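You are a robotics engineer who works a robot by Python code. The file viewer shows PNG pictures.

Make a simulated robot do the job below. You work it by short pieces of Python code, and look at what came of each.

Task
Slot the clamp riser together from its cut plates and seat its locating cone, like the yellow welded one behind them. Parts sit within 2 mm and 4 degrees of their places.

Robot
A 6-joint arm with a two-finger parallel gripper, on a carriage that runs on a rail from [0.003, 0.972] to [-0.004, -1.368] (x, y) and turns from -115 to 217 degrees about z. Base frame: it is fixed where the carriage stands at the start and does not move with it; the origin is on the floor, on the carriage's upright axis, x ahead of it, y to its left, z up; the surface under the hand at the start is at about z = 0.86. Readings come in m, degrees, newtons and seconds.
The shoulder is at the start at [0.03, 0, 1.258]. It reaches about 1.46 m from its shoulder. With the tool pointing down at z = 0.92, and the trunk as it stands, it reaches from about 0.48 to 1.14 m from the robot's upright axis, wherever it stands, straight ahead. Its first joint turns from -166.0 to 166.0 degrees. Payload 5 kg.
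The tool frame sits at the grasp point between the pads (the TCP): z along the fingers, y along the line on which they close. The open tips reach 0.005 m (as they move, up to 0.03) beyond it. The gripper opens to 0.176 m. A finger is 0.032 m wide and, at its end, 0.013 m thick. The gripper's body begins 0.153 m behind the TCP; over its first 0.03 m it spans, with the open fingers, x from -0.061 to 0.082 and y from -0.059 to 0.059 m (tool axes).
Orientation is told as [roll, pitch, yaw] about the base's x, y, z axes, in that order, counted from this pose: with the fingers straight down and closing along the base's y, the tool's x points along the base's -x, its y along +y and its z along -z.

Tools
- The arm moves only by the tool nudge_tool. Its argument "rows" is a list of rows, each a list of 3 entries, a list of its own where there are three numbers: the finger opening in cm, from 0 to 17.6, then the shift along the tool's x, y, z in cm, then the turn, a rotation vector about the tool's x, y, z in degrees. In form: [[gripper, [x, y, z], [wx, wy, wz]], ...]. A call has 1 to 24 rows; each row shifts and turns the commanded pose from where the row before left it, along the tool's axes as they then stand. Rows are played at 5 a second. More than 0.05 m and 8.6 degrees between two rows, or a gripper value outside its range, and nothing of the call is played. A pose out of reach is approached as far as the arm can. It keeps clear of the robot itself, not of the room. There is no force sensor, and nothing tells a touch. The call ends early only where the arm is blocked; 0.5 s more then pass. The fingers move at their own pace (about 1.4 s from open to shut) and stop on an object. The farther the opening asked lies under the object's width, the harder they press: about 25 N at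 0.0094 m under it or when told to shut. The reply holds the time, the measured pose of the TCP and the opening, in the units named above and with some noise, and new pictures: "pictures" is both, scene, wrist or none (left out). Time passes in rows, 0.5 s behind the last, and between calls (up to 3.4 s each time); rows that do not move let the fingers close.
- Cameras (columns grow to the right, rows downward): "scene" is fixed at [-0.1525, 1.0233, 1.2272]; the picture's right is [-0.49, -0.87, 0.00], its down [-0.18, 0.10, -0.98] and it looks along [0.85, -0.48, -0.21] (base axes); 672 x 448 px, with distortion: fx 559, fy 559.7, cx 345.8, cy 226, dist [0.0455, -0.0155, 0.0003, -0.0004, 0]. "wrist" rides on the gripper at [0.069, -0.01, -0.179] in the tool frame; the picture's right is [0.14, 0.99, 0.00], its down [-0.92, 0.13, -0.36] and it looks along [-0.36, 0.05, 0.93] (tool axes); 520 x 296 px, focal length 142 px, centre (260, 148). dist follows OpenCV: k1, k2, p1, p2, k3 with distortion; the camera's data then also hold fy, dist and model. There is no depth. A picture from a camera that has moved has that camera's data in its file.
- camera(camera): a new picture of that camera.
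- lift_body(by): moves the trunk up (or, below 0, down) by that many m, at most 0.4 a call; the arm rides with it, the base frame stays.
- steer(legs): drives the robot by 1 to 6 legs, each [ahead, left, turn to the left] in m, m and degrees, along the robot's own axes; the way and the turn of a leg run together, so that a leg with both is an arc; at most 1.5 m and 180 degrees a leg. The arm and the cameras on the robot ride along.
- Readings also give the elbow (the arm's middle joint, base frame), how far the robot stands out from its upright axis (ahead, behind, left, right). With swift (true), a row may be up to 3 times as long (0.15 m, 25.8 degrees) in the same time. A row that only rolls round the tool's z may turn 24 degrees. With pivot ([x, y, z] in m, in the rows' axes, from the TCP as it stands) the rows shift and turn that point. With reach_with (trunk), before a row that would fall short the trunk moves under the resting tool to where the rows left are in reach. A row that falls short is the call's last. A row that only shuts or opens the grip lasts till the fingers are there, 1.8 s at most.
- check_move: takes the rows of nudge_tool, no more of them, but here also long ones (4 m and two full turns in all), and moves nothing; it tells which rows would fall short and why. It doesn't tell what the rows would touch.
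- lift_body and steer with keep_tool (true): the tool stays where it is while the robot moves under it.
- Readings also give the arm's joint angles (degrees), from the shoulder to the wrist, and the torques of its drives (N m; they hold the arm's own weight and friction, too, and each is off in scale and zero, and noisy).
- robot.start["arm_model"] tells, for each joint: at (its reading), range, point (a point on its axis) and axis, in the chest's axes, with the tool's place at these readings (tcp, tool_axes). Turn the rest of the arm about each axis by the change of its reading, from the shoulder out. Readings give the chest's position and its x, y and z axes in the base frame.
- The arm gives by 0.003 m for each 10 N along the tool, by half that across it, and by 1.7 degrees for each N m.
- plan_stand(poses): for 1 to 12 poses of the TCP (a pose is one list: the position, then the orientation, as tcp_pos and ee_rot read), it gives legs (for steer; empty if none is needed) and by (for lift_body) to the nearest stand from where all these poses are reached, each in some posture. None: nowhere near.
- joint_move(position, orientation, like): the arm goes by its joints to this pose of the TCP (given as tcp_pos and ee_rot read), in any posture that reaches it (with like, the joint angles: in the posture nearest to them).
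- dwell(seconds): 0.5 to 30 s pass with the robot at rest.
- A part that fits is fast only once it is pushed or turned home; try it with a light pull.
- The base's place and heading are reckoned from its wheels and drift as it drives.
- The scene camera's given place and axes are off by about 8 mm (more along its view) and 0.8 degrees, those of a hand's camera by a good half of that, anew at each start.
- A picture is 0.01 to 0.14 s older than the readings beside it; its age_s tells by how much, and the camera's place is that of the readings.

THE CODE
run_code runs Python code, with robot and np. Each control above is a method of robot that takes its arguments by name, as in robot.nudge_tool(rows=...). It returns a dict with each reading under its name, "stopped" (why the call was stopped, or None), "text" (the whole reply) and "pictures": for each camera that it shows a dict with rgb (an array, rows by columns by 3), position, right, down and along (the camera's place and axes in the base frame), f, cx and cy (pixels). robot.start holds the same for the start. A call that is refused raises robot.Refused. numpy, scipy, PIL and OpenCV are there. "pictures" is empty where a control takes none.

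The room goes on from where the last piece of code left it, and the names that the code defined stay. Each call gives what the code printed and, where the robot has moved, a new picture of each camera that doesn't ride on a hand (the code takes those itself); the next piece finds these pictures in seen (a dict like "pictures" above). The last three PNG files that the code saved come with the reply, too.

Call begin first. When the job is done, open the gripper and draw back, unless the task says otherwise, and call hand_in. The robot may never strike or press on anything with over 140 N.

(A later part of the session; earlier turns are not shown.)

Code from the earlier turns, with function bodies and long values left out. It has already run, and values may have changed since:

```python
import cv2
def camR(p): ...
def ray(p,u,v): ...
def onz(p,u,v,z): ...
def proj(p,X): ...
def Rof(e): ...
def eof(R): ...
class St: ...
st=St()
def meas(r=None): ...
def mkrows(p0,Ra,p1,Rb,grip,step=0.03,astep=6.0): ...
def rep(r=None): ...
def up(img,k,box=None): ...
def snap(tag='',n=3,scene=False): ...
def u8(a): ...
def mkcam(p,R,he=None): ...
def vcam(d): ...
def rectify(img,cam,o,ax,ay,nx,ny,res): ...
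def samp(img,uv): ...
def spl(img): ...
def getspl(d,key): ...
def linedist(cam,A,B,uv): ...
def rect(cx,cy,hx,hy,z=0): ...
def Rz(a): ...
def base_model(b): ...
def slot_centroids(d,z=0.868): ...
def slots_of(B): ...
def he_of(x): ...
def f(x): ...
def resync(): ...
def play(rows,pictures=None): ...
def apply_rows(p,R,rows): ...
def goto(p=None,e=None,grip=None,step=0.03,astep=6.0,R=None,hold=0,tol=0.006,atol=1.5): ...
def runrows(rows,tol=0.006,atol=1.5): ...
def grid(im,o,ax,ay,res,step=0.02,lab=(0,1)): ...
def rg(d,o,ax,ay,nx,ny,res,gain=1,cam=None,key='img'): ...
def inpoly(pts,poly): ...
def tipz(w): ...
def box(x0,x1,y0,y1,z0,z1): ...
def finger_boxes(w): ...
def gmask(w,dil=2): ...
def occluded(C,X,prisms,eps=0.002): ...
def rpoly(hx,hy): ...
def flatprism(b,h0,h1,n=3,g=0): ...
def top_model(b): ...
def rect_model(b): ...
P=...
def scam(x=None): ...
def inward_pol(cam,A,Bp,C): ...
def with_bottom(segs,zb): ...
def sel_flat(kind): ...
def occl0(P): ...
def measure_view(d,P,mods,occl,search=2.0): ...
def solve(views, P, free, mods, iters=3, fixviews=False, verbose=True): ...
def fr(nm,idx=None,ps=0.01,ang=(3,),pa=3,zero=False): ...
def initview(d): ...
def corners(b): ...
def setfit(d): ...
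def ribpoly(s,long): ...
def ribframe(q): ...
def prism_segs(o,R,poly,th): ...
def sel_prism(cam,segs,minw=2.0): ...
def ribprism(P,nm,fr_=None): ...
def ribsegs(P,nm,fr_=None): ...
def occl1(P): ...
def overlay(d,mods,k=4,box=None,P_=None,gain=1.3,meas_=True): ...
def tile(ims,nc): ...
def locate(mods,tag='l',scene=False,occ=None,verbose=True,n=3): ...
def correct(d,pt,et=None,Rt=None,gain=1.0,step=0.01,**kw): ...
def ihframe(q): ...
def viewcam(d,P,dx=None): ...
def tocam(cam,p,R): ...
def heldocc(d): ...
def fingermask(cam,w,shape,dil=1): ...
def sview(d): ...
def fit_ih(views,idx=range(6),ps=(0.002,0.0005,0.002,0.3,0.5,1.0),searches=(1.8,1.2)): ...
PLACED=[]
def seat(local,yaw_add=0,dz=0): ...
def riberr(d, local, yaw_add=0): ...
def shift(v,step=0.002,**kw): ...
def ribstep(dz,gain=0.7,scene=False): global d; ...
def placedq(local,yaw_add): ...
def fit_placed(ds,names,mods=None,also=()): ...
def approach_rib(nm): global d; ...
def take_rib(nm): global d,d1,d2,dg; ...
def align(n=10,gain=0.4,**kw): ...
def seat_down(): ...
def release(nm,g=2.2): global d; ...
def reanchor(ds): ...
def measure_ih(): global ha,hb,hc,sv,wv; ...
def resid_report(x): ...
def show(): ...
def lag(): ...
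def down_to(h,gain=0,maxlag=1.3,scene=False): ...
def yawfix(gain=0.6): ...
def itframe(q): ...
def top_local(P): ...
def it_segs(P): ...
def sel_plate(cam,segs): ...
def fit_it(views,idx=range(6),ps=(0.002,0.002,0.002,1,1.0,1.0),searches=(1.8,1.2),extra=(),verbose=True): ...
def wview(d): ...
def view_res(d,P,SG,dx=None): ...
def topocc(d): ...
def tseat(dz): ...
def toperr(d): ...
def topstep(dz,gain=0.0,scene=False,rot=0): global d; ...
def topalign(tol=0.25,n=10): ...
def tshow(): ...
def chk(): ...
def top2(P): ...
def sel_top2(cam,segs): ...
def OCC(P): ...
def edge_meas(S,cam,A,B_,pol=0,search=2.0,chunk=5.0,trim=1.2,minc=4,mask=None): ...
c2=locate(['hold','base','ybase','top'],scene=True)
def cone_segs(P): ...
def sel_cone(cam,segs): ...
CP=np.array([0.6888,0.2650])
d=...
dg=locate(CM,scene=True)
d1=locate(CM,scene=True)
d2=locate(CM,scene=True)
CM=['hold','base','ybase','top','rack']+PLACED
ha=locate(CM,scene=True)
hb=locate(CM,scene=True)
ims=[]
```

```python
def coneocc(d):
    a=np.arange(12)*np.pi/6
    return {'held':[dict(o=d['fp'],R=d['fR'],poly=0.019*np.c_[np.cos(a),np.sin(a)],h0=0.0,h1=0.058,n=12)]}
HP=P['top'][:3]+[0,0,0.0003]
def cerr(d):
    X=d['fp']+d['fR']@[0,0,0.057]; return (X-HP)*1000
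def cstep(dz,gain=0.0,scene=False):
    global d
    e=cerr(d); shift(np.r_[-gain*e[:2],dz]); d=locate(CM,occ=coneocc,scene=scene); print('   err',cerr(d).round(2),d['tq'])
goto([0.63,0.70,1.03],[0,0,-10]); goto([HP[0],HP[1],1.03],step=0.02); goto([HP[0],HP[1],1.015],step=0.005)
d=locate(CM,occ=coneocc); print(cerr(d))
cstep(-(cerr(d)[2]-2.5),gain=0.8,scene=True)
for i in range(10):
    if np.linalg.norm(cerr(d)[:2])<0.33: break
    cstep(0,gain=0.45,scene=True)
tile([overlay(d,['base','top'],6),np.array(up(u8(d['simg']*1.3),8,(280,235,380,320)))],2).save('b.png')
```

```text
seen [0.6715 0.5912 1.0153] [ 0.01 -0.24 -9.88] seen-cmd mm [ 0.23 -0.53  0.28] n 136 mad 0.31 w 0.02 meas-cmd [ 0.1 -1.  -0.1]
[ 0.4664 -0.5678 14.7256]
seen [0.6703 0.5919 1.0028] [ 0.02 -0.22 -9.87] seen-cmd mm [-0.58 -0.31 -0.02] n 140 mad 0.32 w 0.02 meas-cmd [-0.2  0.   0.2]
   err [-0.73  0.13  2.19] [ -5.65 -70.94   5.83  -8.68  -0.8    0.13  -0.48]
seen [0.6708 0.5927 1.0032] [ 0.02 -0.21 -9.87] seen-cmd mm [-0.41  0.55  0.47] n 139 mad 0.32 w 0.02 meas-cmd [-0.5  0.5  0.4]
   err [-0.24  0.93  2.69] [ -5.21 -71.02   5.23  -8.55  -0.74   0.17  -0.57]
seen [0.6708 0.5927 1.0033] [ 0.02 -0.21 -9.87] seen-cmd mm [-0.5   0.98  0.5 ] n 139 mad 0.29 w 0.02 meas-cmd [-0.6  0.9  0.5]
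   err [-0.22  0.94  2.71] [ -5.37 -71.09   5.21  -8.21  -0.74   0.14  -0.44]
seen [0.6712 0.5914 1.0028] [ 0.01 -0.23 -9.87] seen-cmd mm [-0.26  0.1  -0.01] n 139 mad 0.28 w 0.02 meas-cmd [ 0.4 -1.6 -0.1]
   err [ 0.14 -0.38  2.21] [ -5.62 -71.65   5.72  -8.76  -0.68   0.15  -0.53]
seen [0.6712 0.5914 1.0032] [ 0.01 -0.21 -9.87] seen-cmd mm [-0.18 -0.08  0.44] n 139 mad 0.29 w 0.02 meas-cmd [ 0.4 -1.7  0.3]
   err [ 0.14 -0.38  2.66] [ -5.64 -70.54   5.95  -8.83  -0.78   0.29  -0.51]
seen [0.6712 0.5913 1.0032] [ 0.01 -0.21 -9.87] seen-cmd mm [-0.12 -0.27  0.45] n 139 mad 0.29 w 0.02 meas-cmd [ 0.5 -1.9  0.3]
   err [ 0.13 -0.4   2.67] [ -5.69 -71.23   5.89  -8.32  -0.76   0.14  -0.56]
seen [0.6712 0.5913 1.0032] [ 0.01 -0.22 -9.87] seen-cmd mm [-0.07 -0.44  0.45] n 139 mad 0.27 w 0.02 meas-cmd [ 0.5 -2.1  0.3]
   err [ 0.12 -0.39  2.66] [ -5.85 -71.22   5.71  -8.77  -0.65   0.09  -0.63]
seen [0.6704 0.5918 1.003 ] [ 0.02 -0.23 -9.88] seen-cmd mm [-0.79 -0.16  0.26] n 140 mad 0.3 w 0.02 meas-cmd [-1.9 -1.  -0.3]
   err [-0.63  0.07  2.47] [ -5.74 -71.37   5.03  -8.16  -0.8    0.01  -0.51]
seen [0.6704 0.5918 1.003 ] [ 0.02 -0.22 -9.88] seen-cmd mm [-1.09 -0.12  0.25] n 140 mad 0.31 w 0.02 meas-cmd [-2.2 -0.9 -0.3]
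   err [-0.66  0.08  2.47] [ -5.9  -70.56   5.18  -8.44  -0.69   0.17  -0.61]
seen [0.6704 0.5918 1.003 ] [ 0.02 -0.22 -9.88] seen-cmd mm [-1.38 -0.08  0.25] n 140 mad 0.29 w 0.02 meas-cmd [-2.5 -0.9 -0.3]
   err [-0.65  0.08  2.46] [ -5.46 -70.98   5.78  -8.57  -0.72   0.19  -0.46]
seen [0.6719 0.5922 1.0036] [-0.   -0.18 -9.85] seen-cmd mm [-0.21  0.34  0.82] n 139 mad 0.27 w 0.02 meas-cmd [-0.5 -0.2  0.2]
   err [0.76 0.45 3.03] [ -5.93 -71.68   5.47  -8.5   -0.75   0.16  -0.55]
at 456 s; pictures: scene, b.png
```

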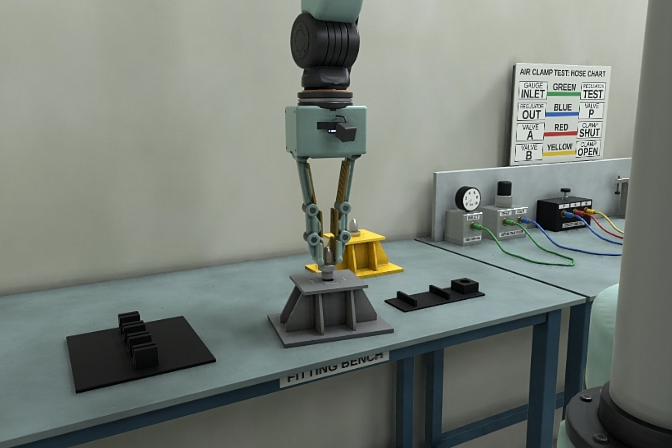

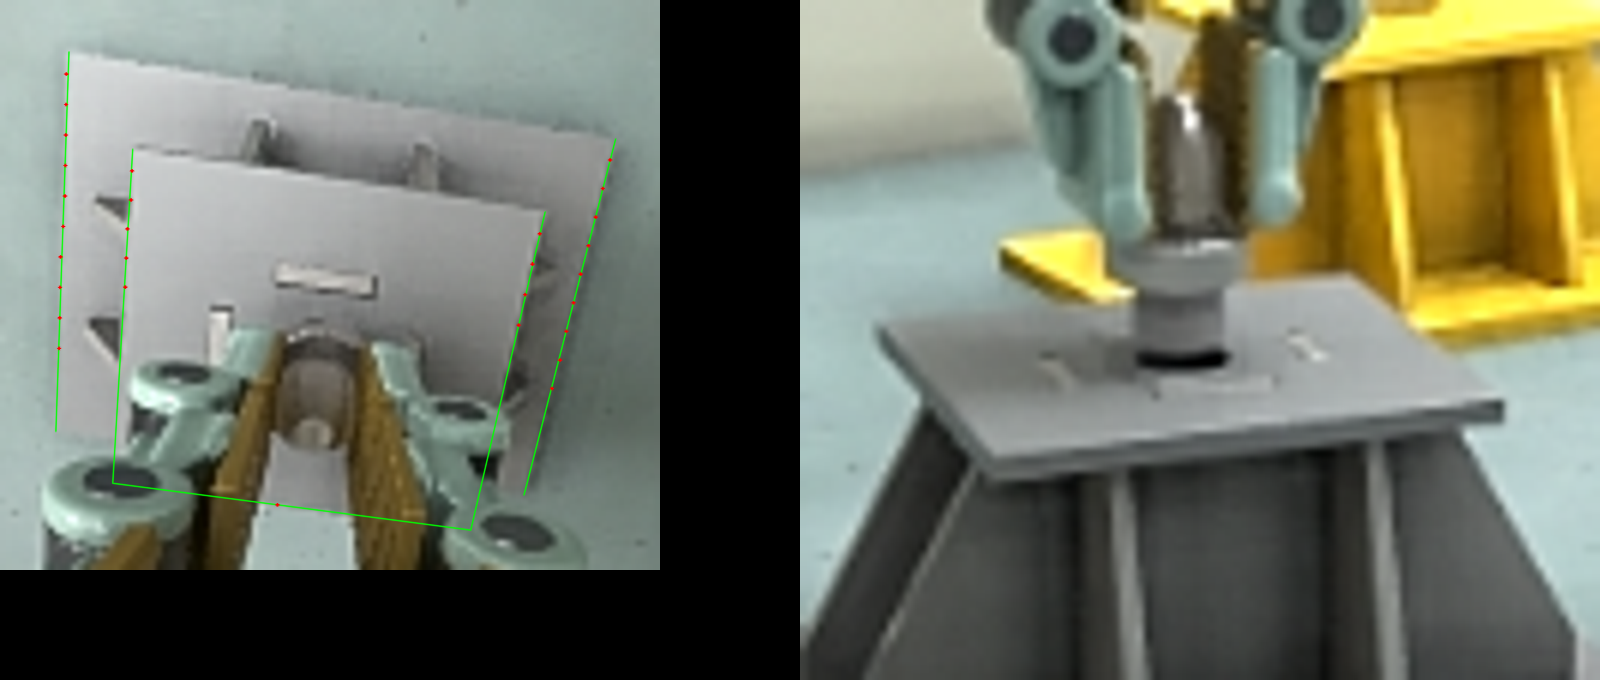

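```python
ok=False
for i in range(14):
    if np.linalg.norm(cerr(d)[:2])<0.42: ok=True; break
    cstep(-0.1 if cerr(d)[2]>1.8 else 0,gain=0.35)
print(ok)
if ok:
    l0=lag(); cstep(-(cerr(d)[2]+2.8),scene=True); print('lag',lag()-l0)
def cshow(): tile([np.array(up(u8(d['img']*1.2),6,(200,75,330,185))),np.array(up(u8(d['simg']*1.3),8,(280,235,380,320)))],2).save('b.png')
if 'simg' in d: cshow()
```

```text
seen [0.6719 0.5922 1.0036] [ 0.   -0.17 -9.86] seen-cmd mm [0.11 0.49 0.94] n 139 mad 0.24 w 0.02 meas-cmd [-0.1 -0.   0.4]
   err [0.81 0.45 3.06] [ -5.56 -71.04   5.69  -8.32  -0.77   0.04  -0.61]
seen [0.6713 0.5913 1.0031] [ 0.01 -0.21 -9.87] seen-cmd mm [-0.23 -0.23  0.51] n 139 mad 0.32 w 0.02 meas-cmd [-0.5 -0.8  0.7]
   err [ 0.23 -0.43  2.53] [ -6.2  -71.15   5.56  -8.79  -0.76   0.    -0.54]
seen [0.6713 0.5913 1.0031] [ 0.01 -0.21 -9.87] seen-cmd mm [-0.18 -0.39  0.59] n 139 mad 0.3 w 0.02 meas-cmd [-0.4 -1.   0.8]
   err [ 0.2  -0.44  2.51] [ -5.69 -70.83   5.91  -8.98  -0.72   0.15  -0.52]
seen [0.6705 0.5918 1.0029] [ 0.02 -0.22 -9.88] seen-cmd mm [-0.85 -0.08  0.49] n 140 mad 0.3 w 0.02 meas-cmd [-0.9 -0.4  0.1]
   err [-0.54  0.03  2.31] [ -6.15 -71.22   5.34  -8.14  -0.75   0.09  -0.47]
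seen [0.671  0.5926 1.0024] [ 0.02 -0.24 -9.87] seen-cmd mm [-0.6   0.76  0.11] n 140 mad 0.31 w 0.02 meas-cmd [-0.5  0.4  1. ]
   err [-0.08  0.86  1.83] [ -4.99 -71.74   5.83  -8.27  -0.73   0.04  -0.51]
seen [0.6714 0.5919 1.0026] [ 0.   -0.24 -9.87] seen-cmd mm [-0.22  0.38  0.39] n 139 mad 0.3 w 0.02 meas-cmd [-0.4  1.2  1.3]
   err [0.33 0.17 2.01] [ -5.11 -70.9    5.66  -8.63  -0.76   0.08  -0.53]
True
seen [0.6709 0.5915 0.9979] [ 0.01 -0.19 -9.87] seen-cmd mm [-0.66 -0.02  0.49] n 142 mad 0.35 w 0.02 meas-cmd [-1.2 -0.4  0.4]
   err [-0.16 -0.23 -2.7 ] [ -5.87 -71.21   5.53  -8.74  -0.77   0.06  -0.59]
lag 0.09929437070854696
at 464 s; pictures: scene, b.png
```

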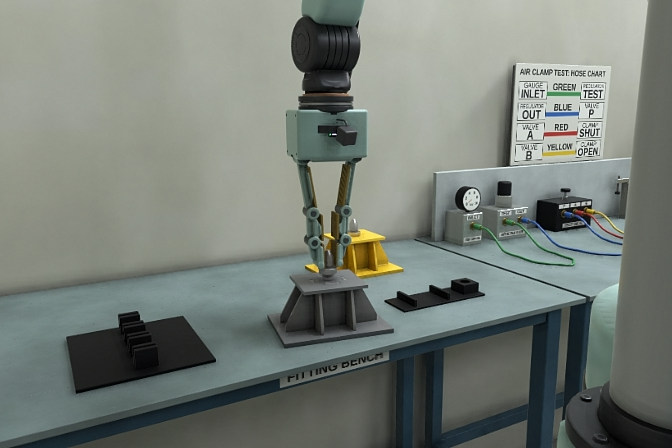

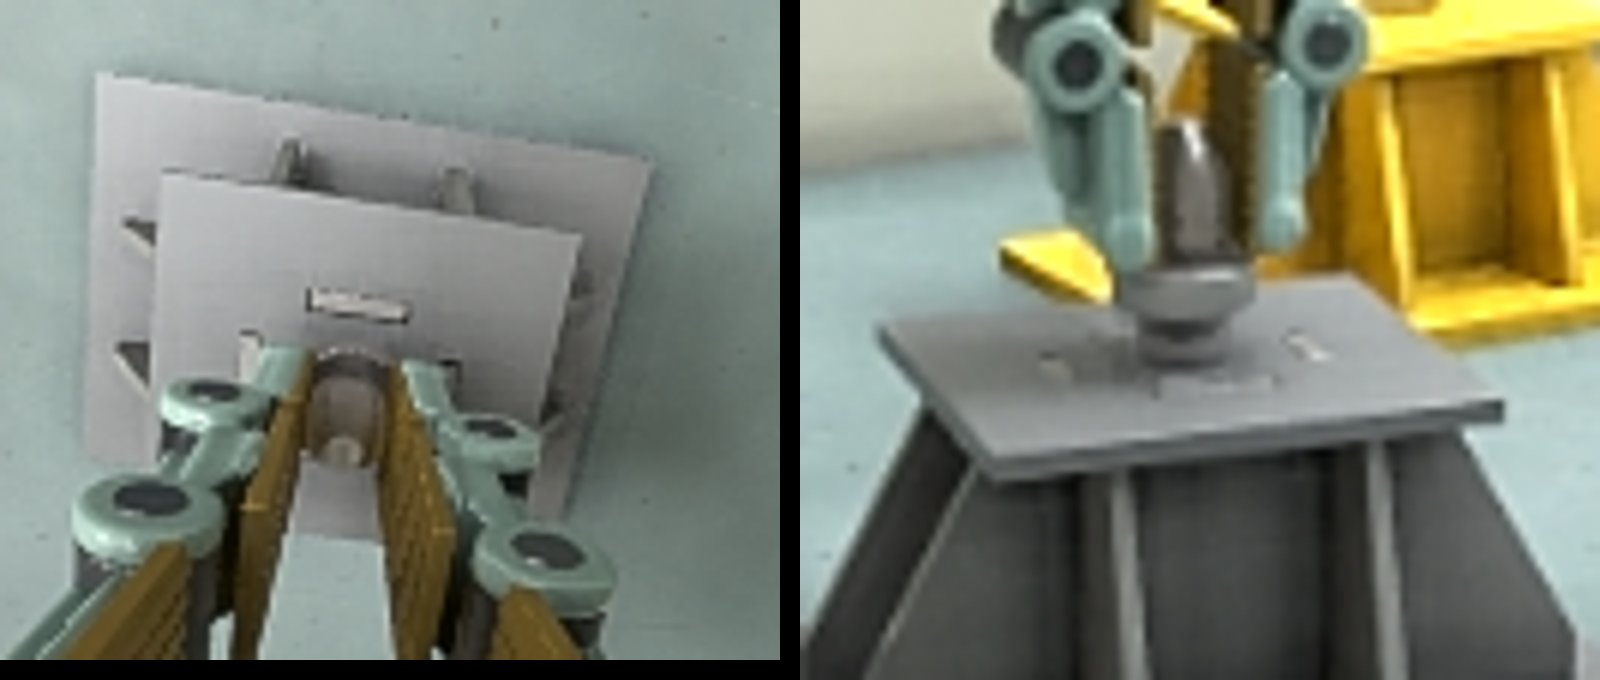

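```python
l0=lag()
for dz in(-5,-5,-2,-1.5,-1.5):
    cstep(dz,scene=True); print('lag',round(lag()-l0,2))
    if lag()-l0>1.8: break
cshow()
```

```text
seen [0.671  0.5915 0.993 ] [-0.   -0.21 -9.87] seen-cmd mm [-0.62 -0.03  0.59] n 146 mad 0.28 w 0.02 meas-cmd [-0.8 -0.6  0.1]
   err [-0.1  -0.24 -7.6 ] [ -5.23 -71.38   5.26  -8.32  -0.81   0.25  -0.49]
lag 0.1
seen [0.6715 0.5918 0.9874] [ 0.01 -0.17 -9.86] seen-cmd mm [-0.11  0.26  0.01] n 145 mad 0.28 w 0.02 meas-cmd [-0.5  0.6  0.2]
   err [  0.38   0.07 -13.18] [ -6.32 -72.22   5.64  -8.05  -0.75   0.11  -0.52]
lag -0.48
seen [0.6714 0.5917 0.9853] [ 0.02 -0.21 -9.86] seen-cmd mm [-0.18  0.22 -0.11] n 145 mad 0.28 w 0.02 meas-cmd [-0.2 -0.2  0.8]
   err [  0.34   0.02 -15.3 ] [ -5.39 -72.14   5.54  -7.39  -0.8   -0.01  -0.57]
lag -0.6
seen [0.6715 0.5917 0.9845] [ 0.04 -0.21 -9.86] seen-cmd mm [-0.1   0.18  0.67] n 146 mad 0.33 w 0.02 meas-cmd [1.4 0.1 1.5]
   err [  0.43   0.   -16.02] [ -5.81 -70.93   5.63  -7.64  -0.77   0.14  -0.56]
lag 0.18
seen [0.6715 0.5917 0.9845] [ 0.04 -0.22 -9.86] seen-cmd mm [-0.12  0.18  2.16] n 146 mad 0.32 w 0.02 meas-cmd [1.4 0.1 3. ]
   err [  0.42   0.   -16.04] [ -5.3  -69.33   5.79  -7.1   -0.66   0.12  -0.62]
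lag 1.67
at 469 s; pictures: scene, b.png
```

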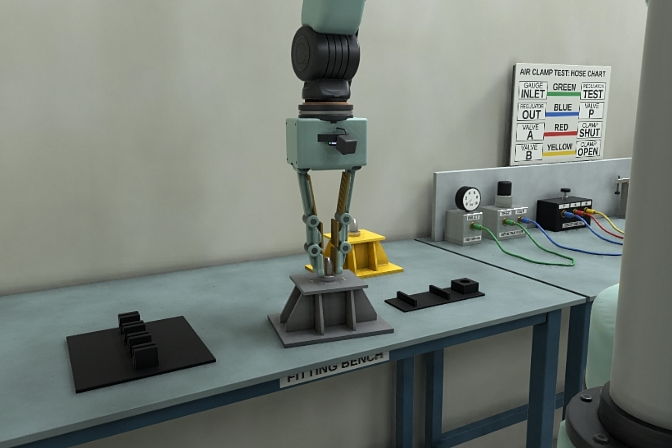

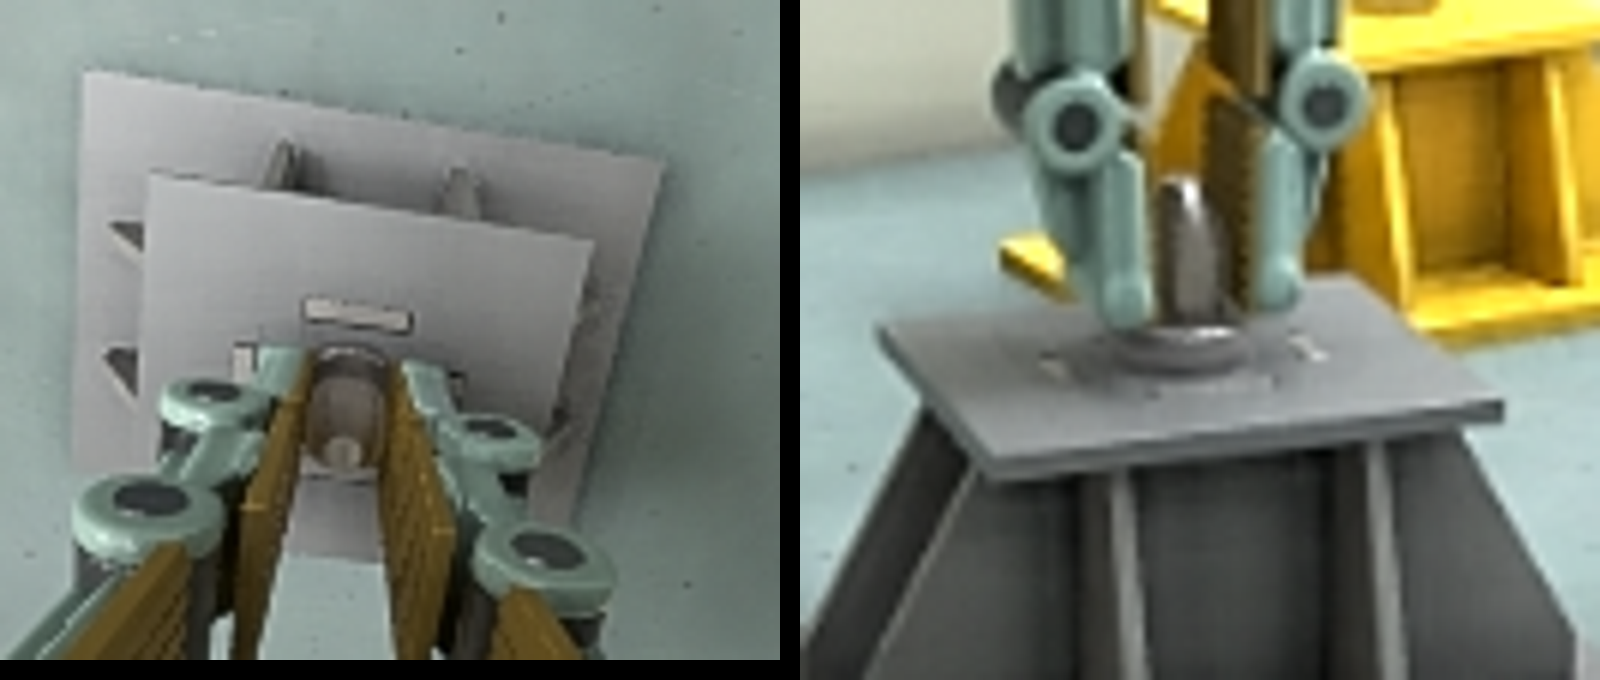

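```python
shift([0,0,1.5]); goto(grip=2.6); goto(grip=6)
shift([0,0,50],step=0.01); goto(grip=17.6)
FV=[]
for Pz,e in(([0.735,0.585,1.03],[0,0,-10]),([0.69,0.62,1.03],[0,0,35]),([0.675,0.66,1.03],[0,0,79.8])):
    goto(Pz,e); FV.append(locate(CM))
goto([0.70,0.66,1.12],[0,0,0]); goto([0.74,0.62,1.18]); FV.append(locate(CM,scene=True,n=5))
fin=FV[-1]
P['cone']=np.array([*P['top'][:2],P['top'][2]+0.009,0.0157])
sv_=dict(scene=True,img=fin['simg'],mask=np.zeros((448,672),bool))
vs=FV+[sv_]; mm=['hold','base','ybase','top','rack']+PLACED
for sr in(1.5,1.2):
    oc=OCC(P); oc['c']=[dict(o=np.array([*P['top'][:3]]),R=np.eye(3),poly=rpoly(0.017,0.017),h0=0.001,h1=0.04,n=10)]
    for v in vs: measure_view(v,P,mm,oc,sr)
    sd=solve(vs,P,fr('top',idx=range(4),ps=0.002)+fr('base',idx=(0,1,3),ps=0.001),mm,iters=2)
for x in FV: setfit(x)
b=P['base']; print('base',b[:4],'top rel',Rz(b[3]).T@(P['top'][:3]-b[:3])*1000,P['top'][3]-b[3],'model top',(P['ytop'][2]-P['ybase'][2])*1000)
ims=[]
for o in(P['top'][:3],P['ytop'][:3]):
    cam=scam(); v=(cam['position']-o)*[1,1,0]; v/=np.linalg.norm(v); ax=np.cross([0,0,1],v)
    im=u8(rectify(fin['simg'],cam,o+[0,0,-0.025],ax,[0,0,-1],950,700,0.00024)*1.2).copy()
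    for z in(0,41): y=int(349.5-(z+25)/0.24); cv2.line(im,(380,y),(570,y),(255,0,0),1)
    cv2.line(im,(475,30),(475,110),(255,0,0),1); ims.append(im)
tile(ims,2).save('f1.png')
tile([np.array(up(u8(x['img']*1.1),5,(195,55,325,190))) for x in FV[:3]],3).save('f2.png'); rep()
```

```text
seen [0.7341 0.5844 1.0306] [ 0.03 -0.29 -9.85] seen-cmd mm [-0.86 -0.55  0.58] n 227 mad 0.3 w 0.1762 meas-cmd [-1.4 -1.1  0.5]
seen [0.6901 0.6203 1.0304] [ 0.01 -0.25 34.95] seen-cmd mm [0.11 0.31 0.36] n 182 mad 0.2 w 0.1762 meas-cmd [-0.2 -0.5 -0.5]
seen [0.6741 0.6597 1.0304] [ 0.01  0.04 79.9 ] seen-cmd mm [-0.93 -0.26  0.39] n 206 mad 0.37 w 0.1762 meas-cmd [-1.7 -1.7  0.4]
seen [0.739  0.6208 1.1808] [ 0.01 -0.31 -0.04] seen-cmd mm [-1.02  0.81  0.81] n 147 mad 0.21 w 0.1762 meas-cmd [-0.9 -0.5  1.3]
n 910 mad 0.251
n 913 mad 0.25
base [  0.6709   0.5912   0.8674 -10.2268] top rel [ 0.4265  0.5922 75.6056] 0.10809083616161885 model top 76.19541826128207
t 485.2 tcp [0.7391, 0.6195, 1.1813] rot [-0.1, -0.3, 0.0] w 0.1762 | cmd [0.74 0.62 1.18] [ 0.  0. -0.]
at 485 s; pictures: scene, f1.png, f2.png
```

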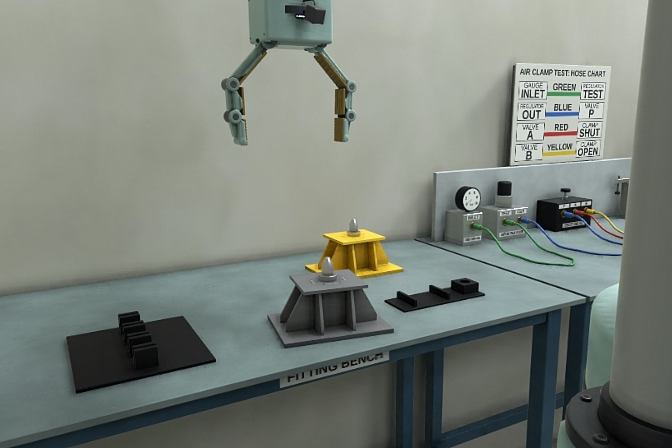

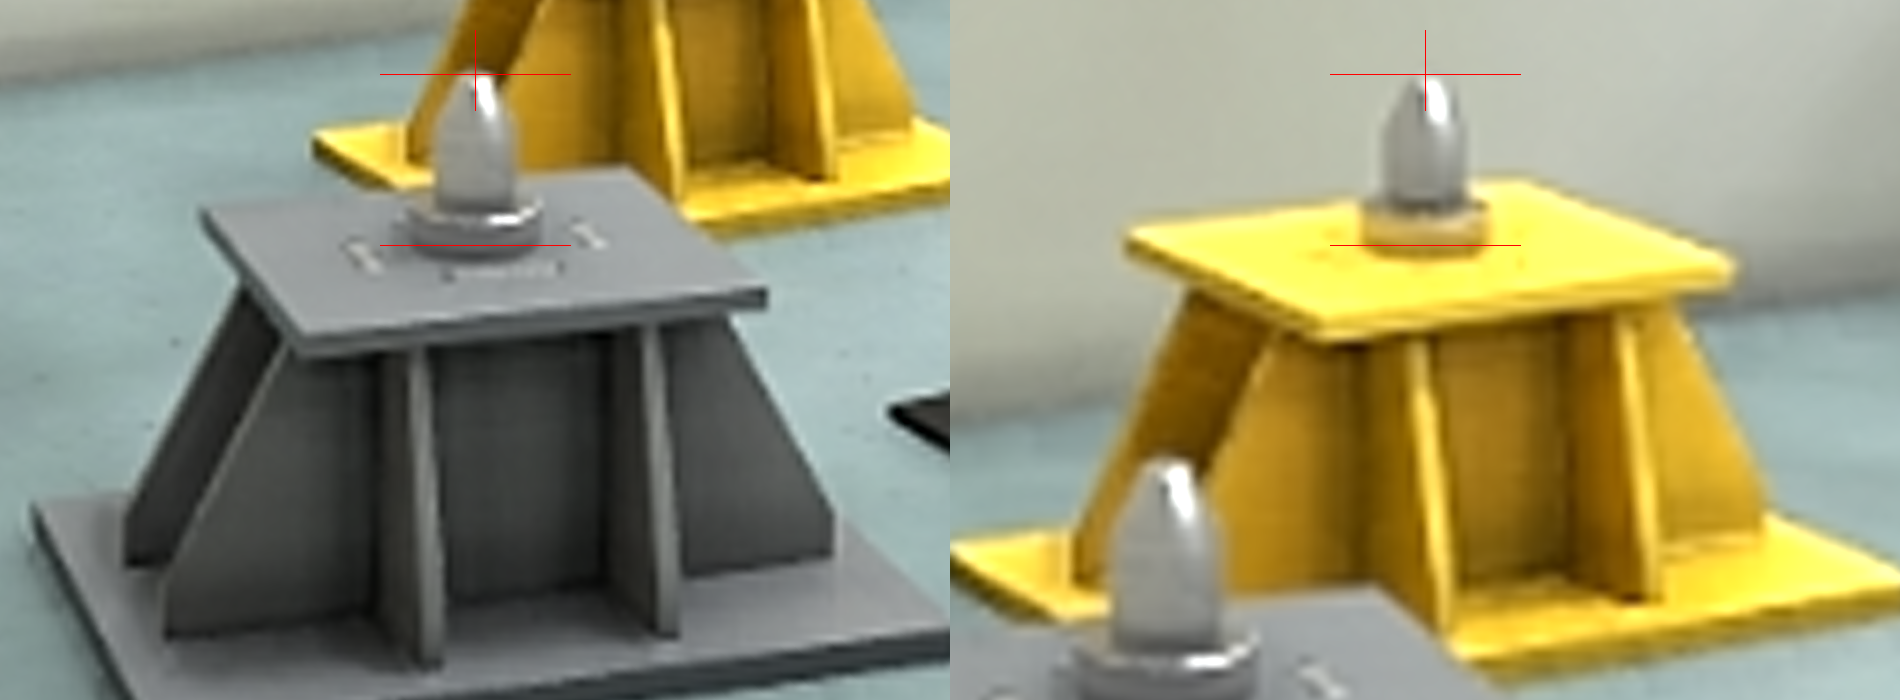

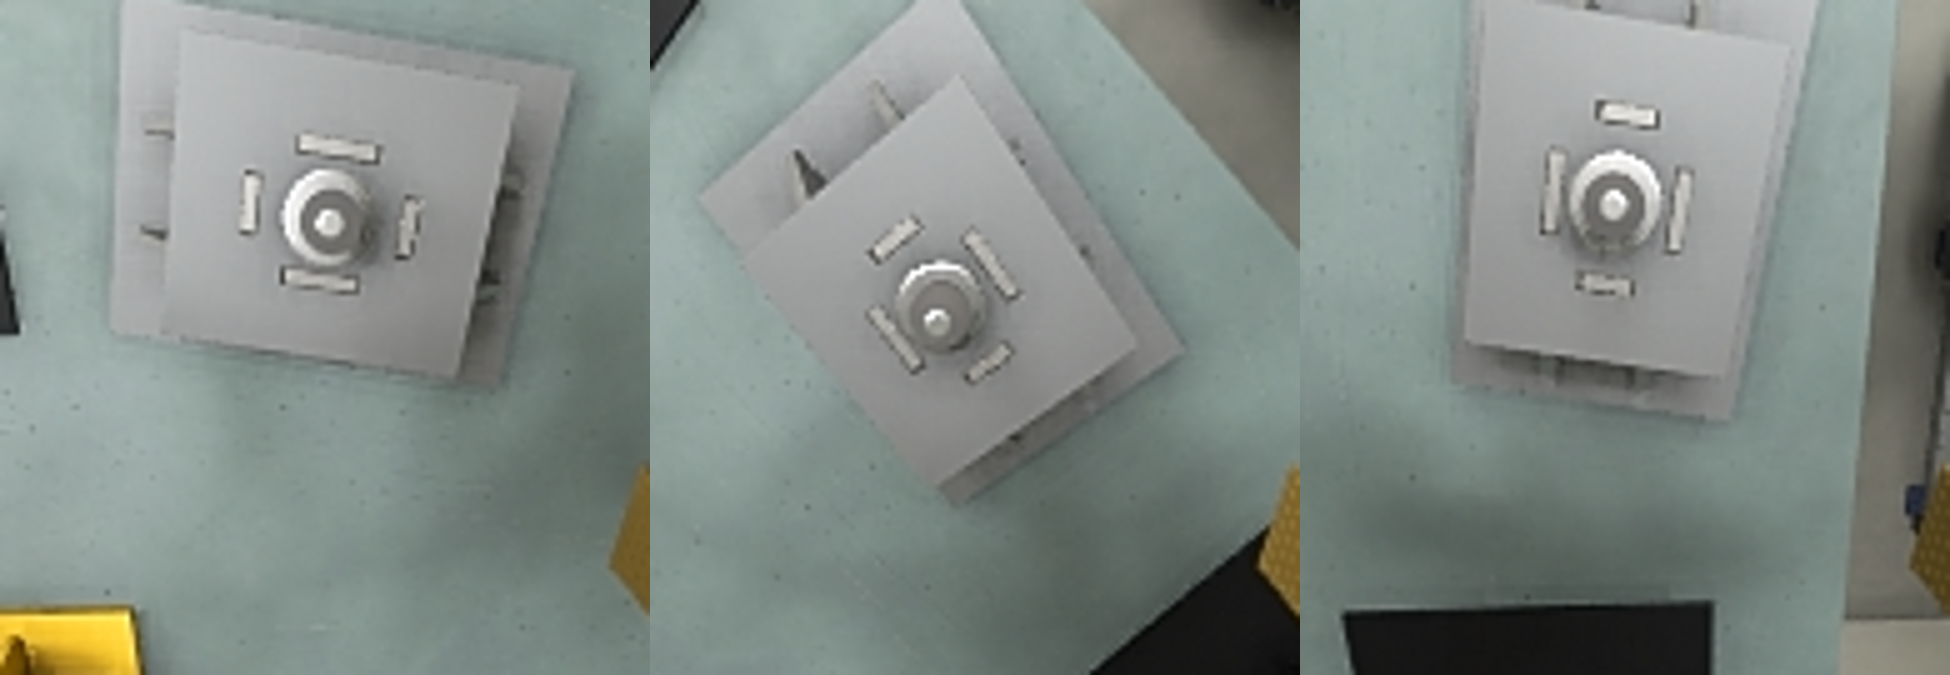

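Request:
hand_in()

```text
Handed in.
```

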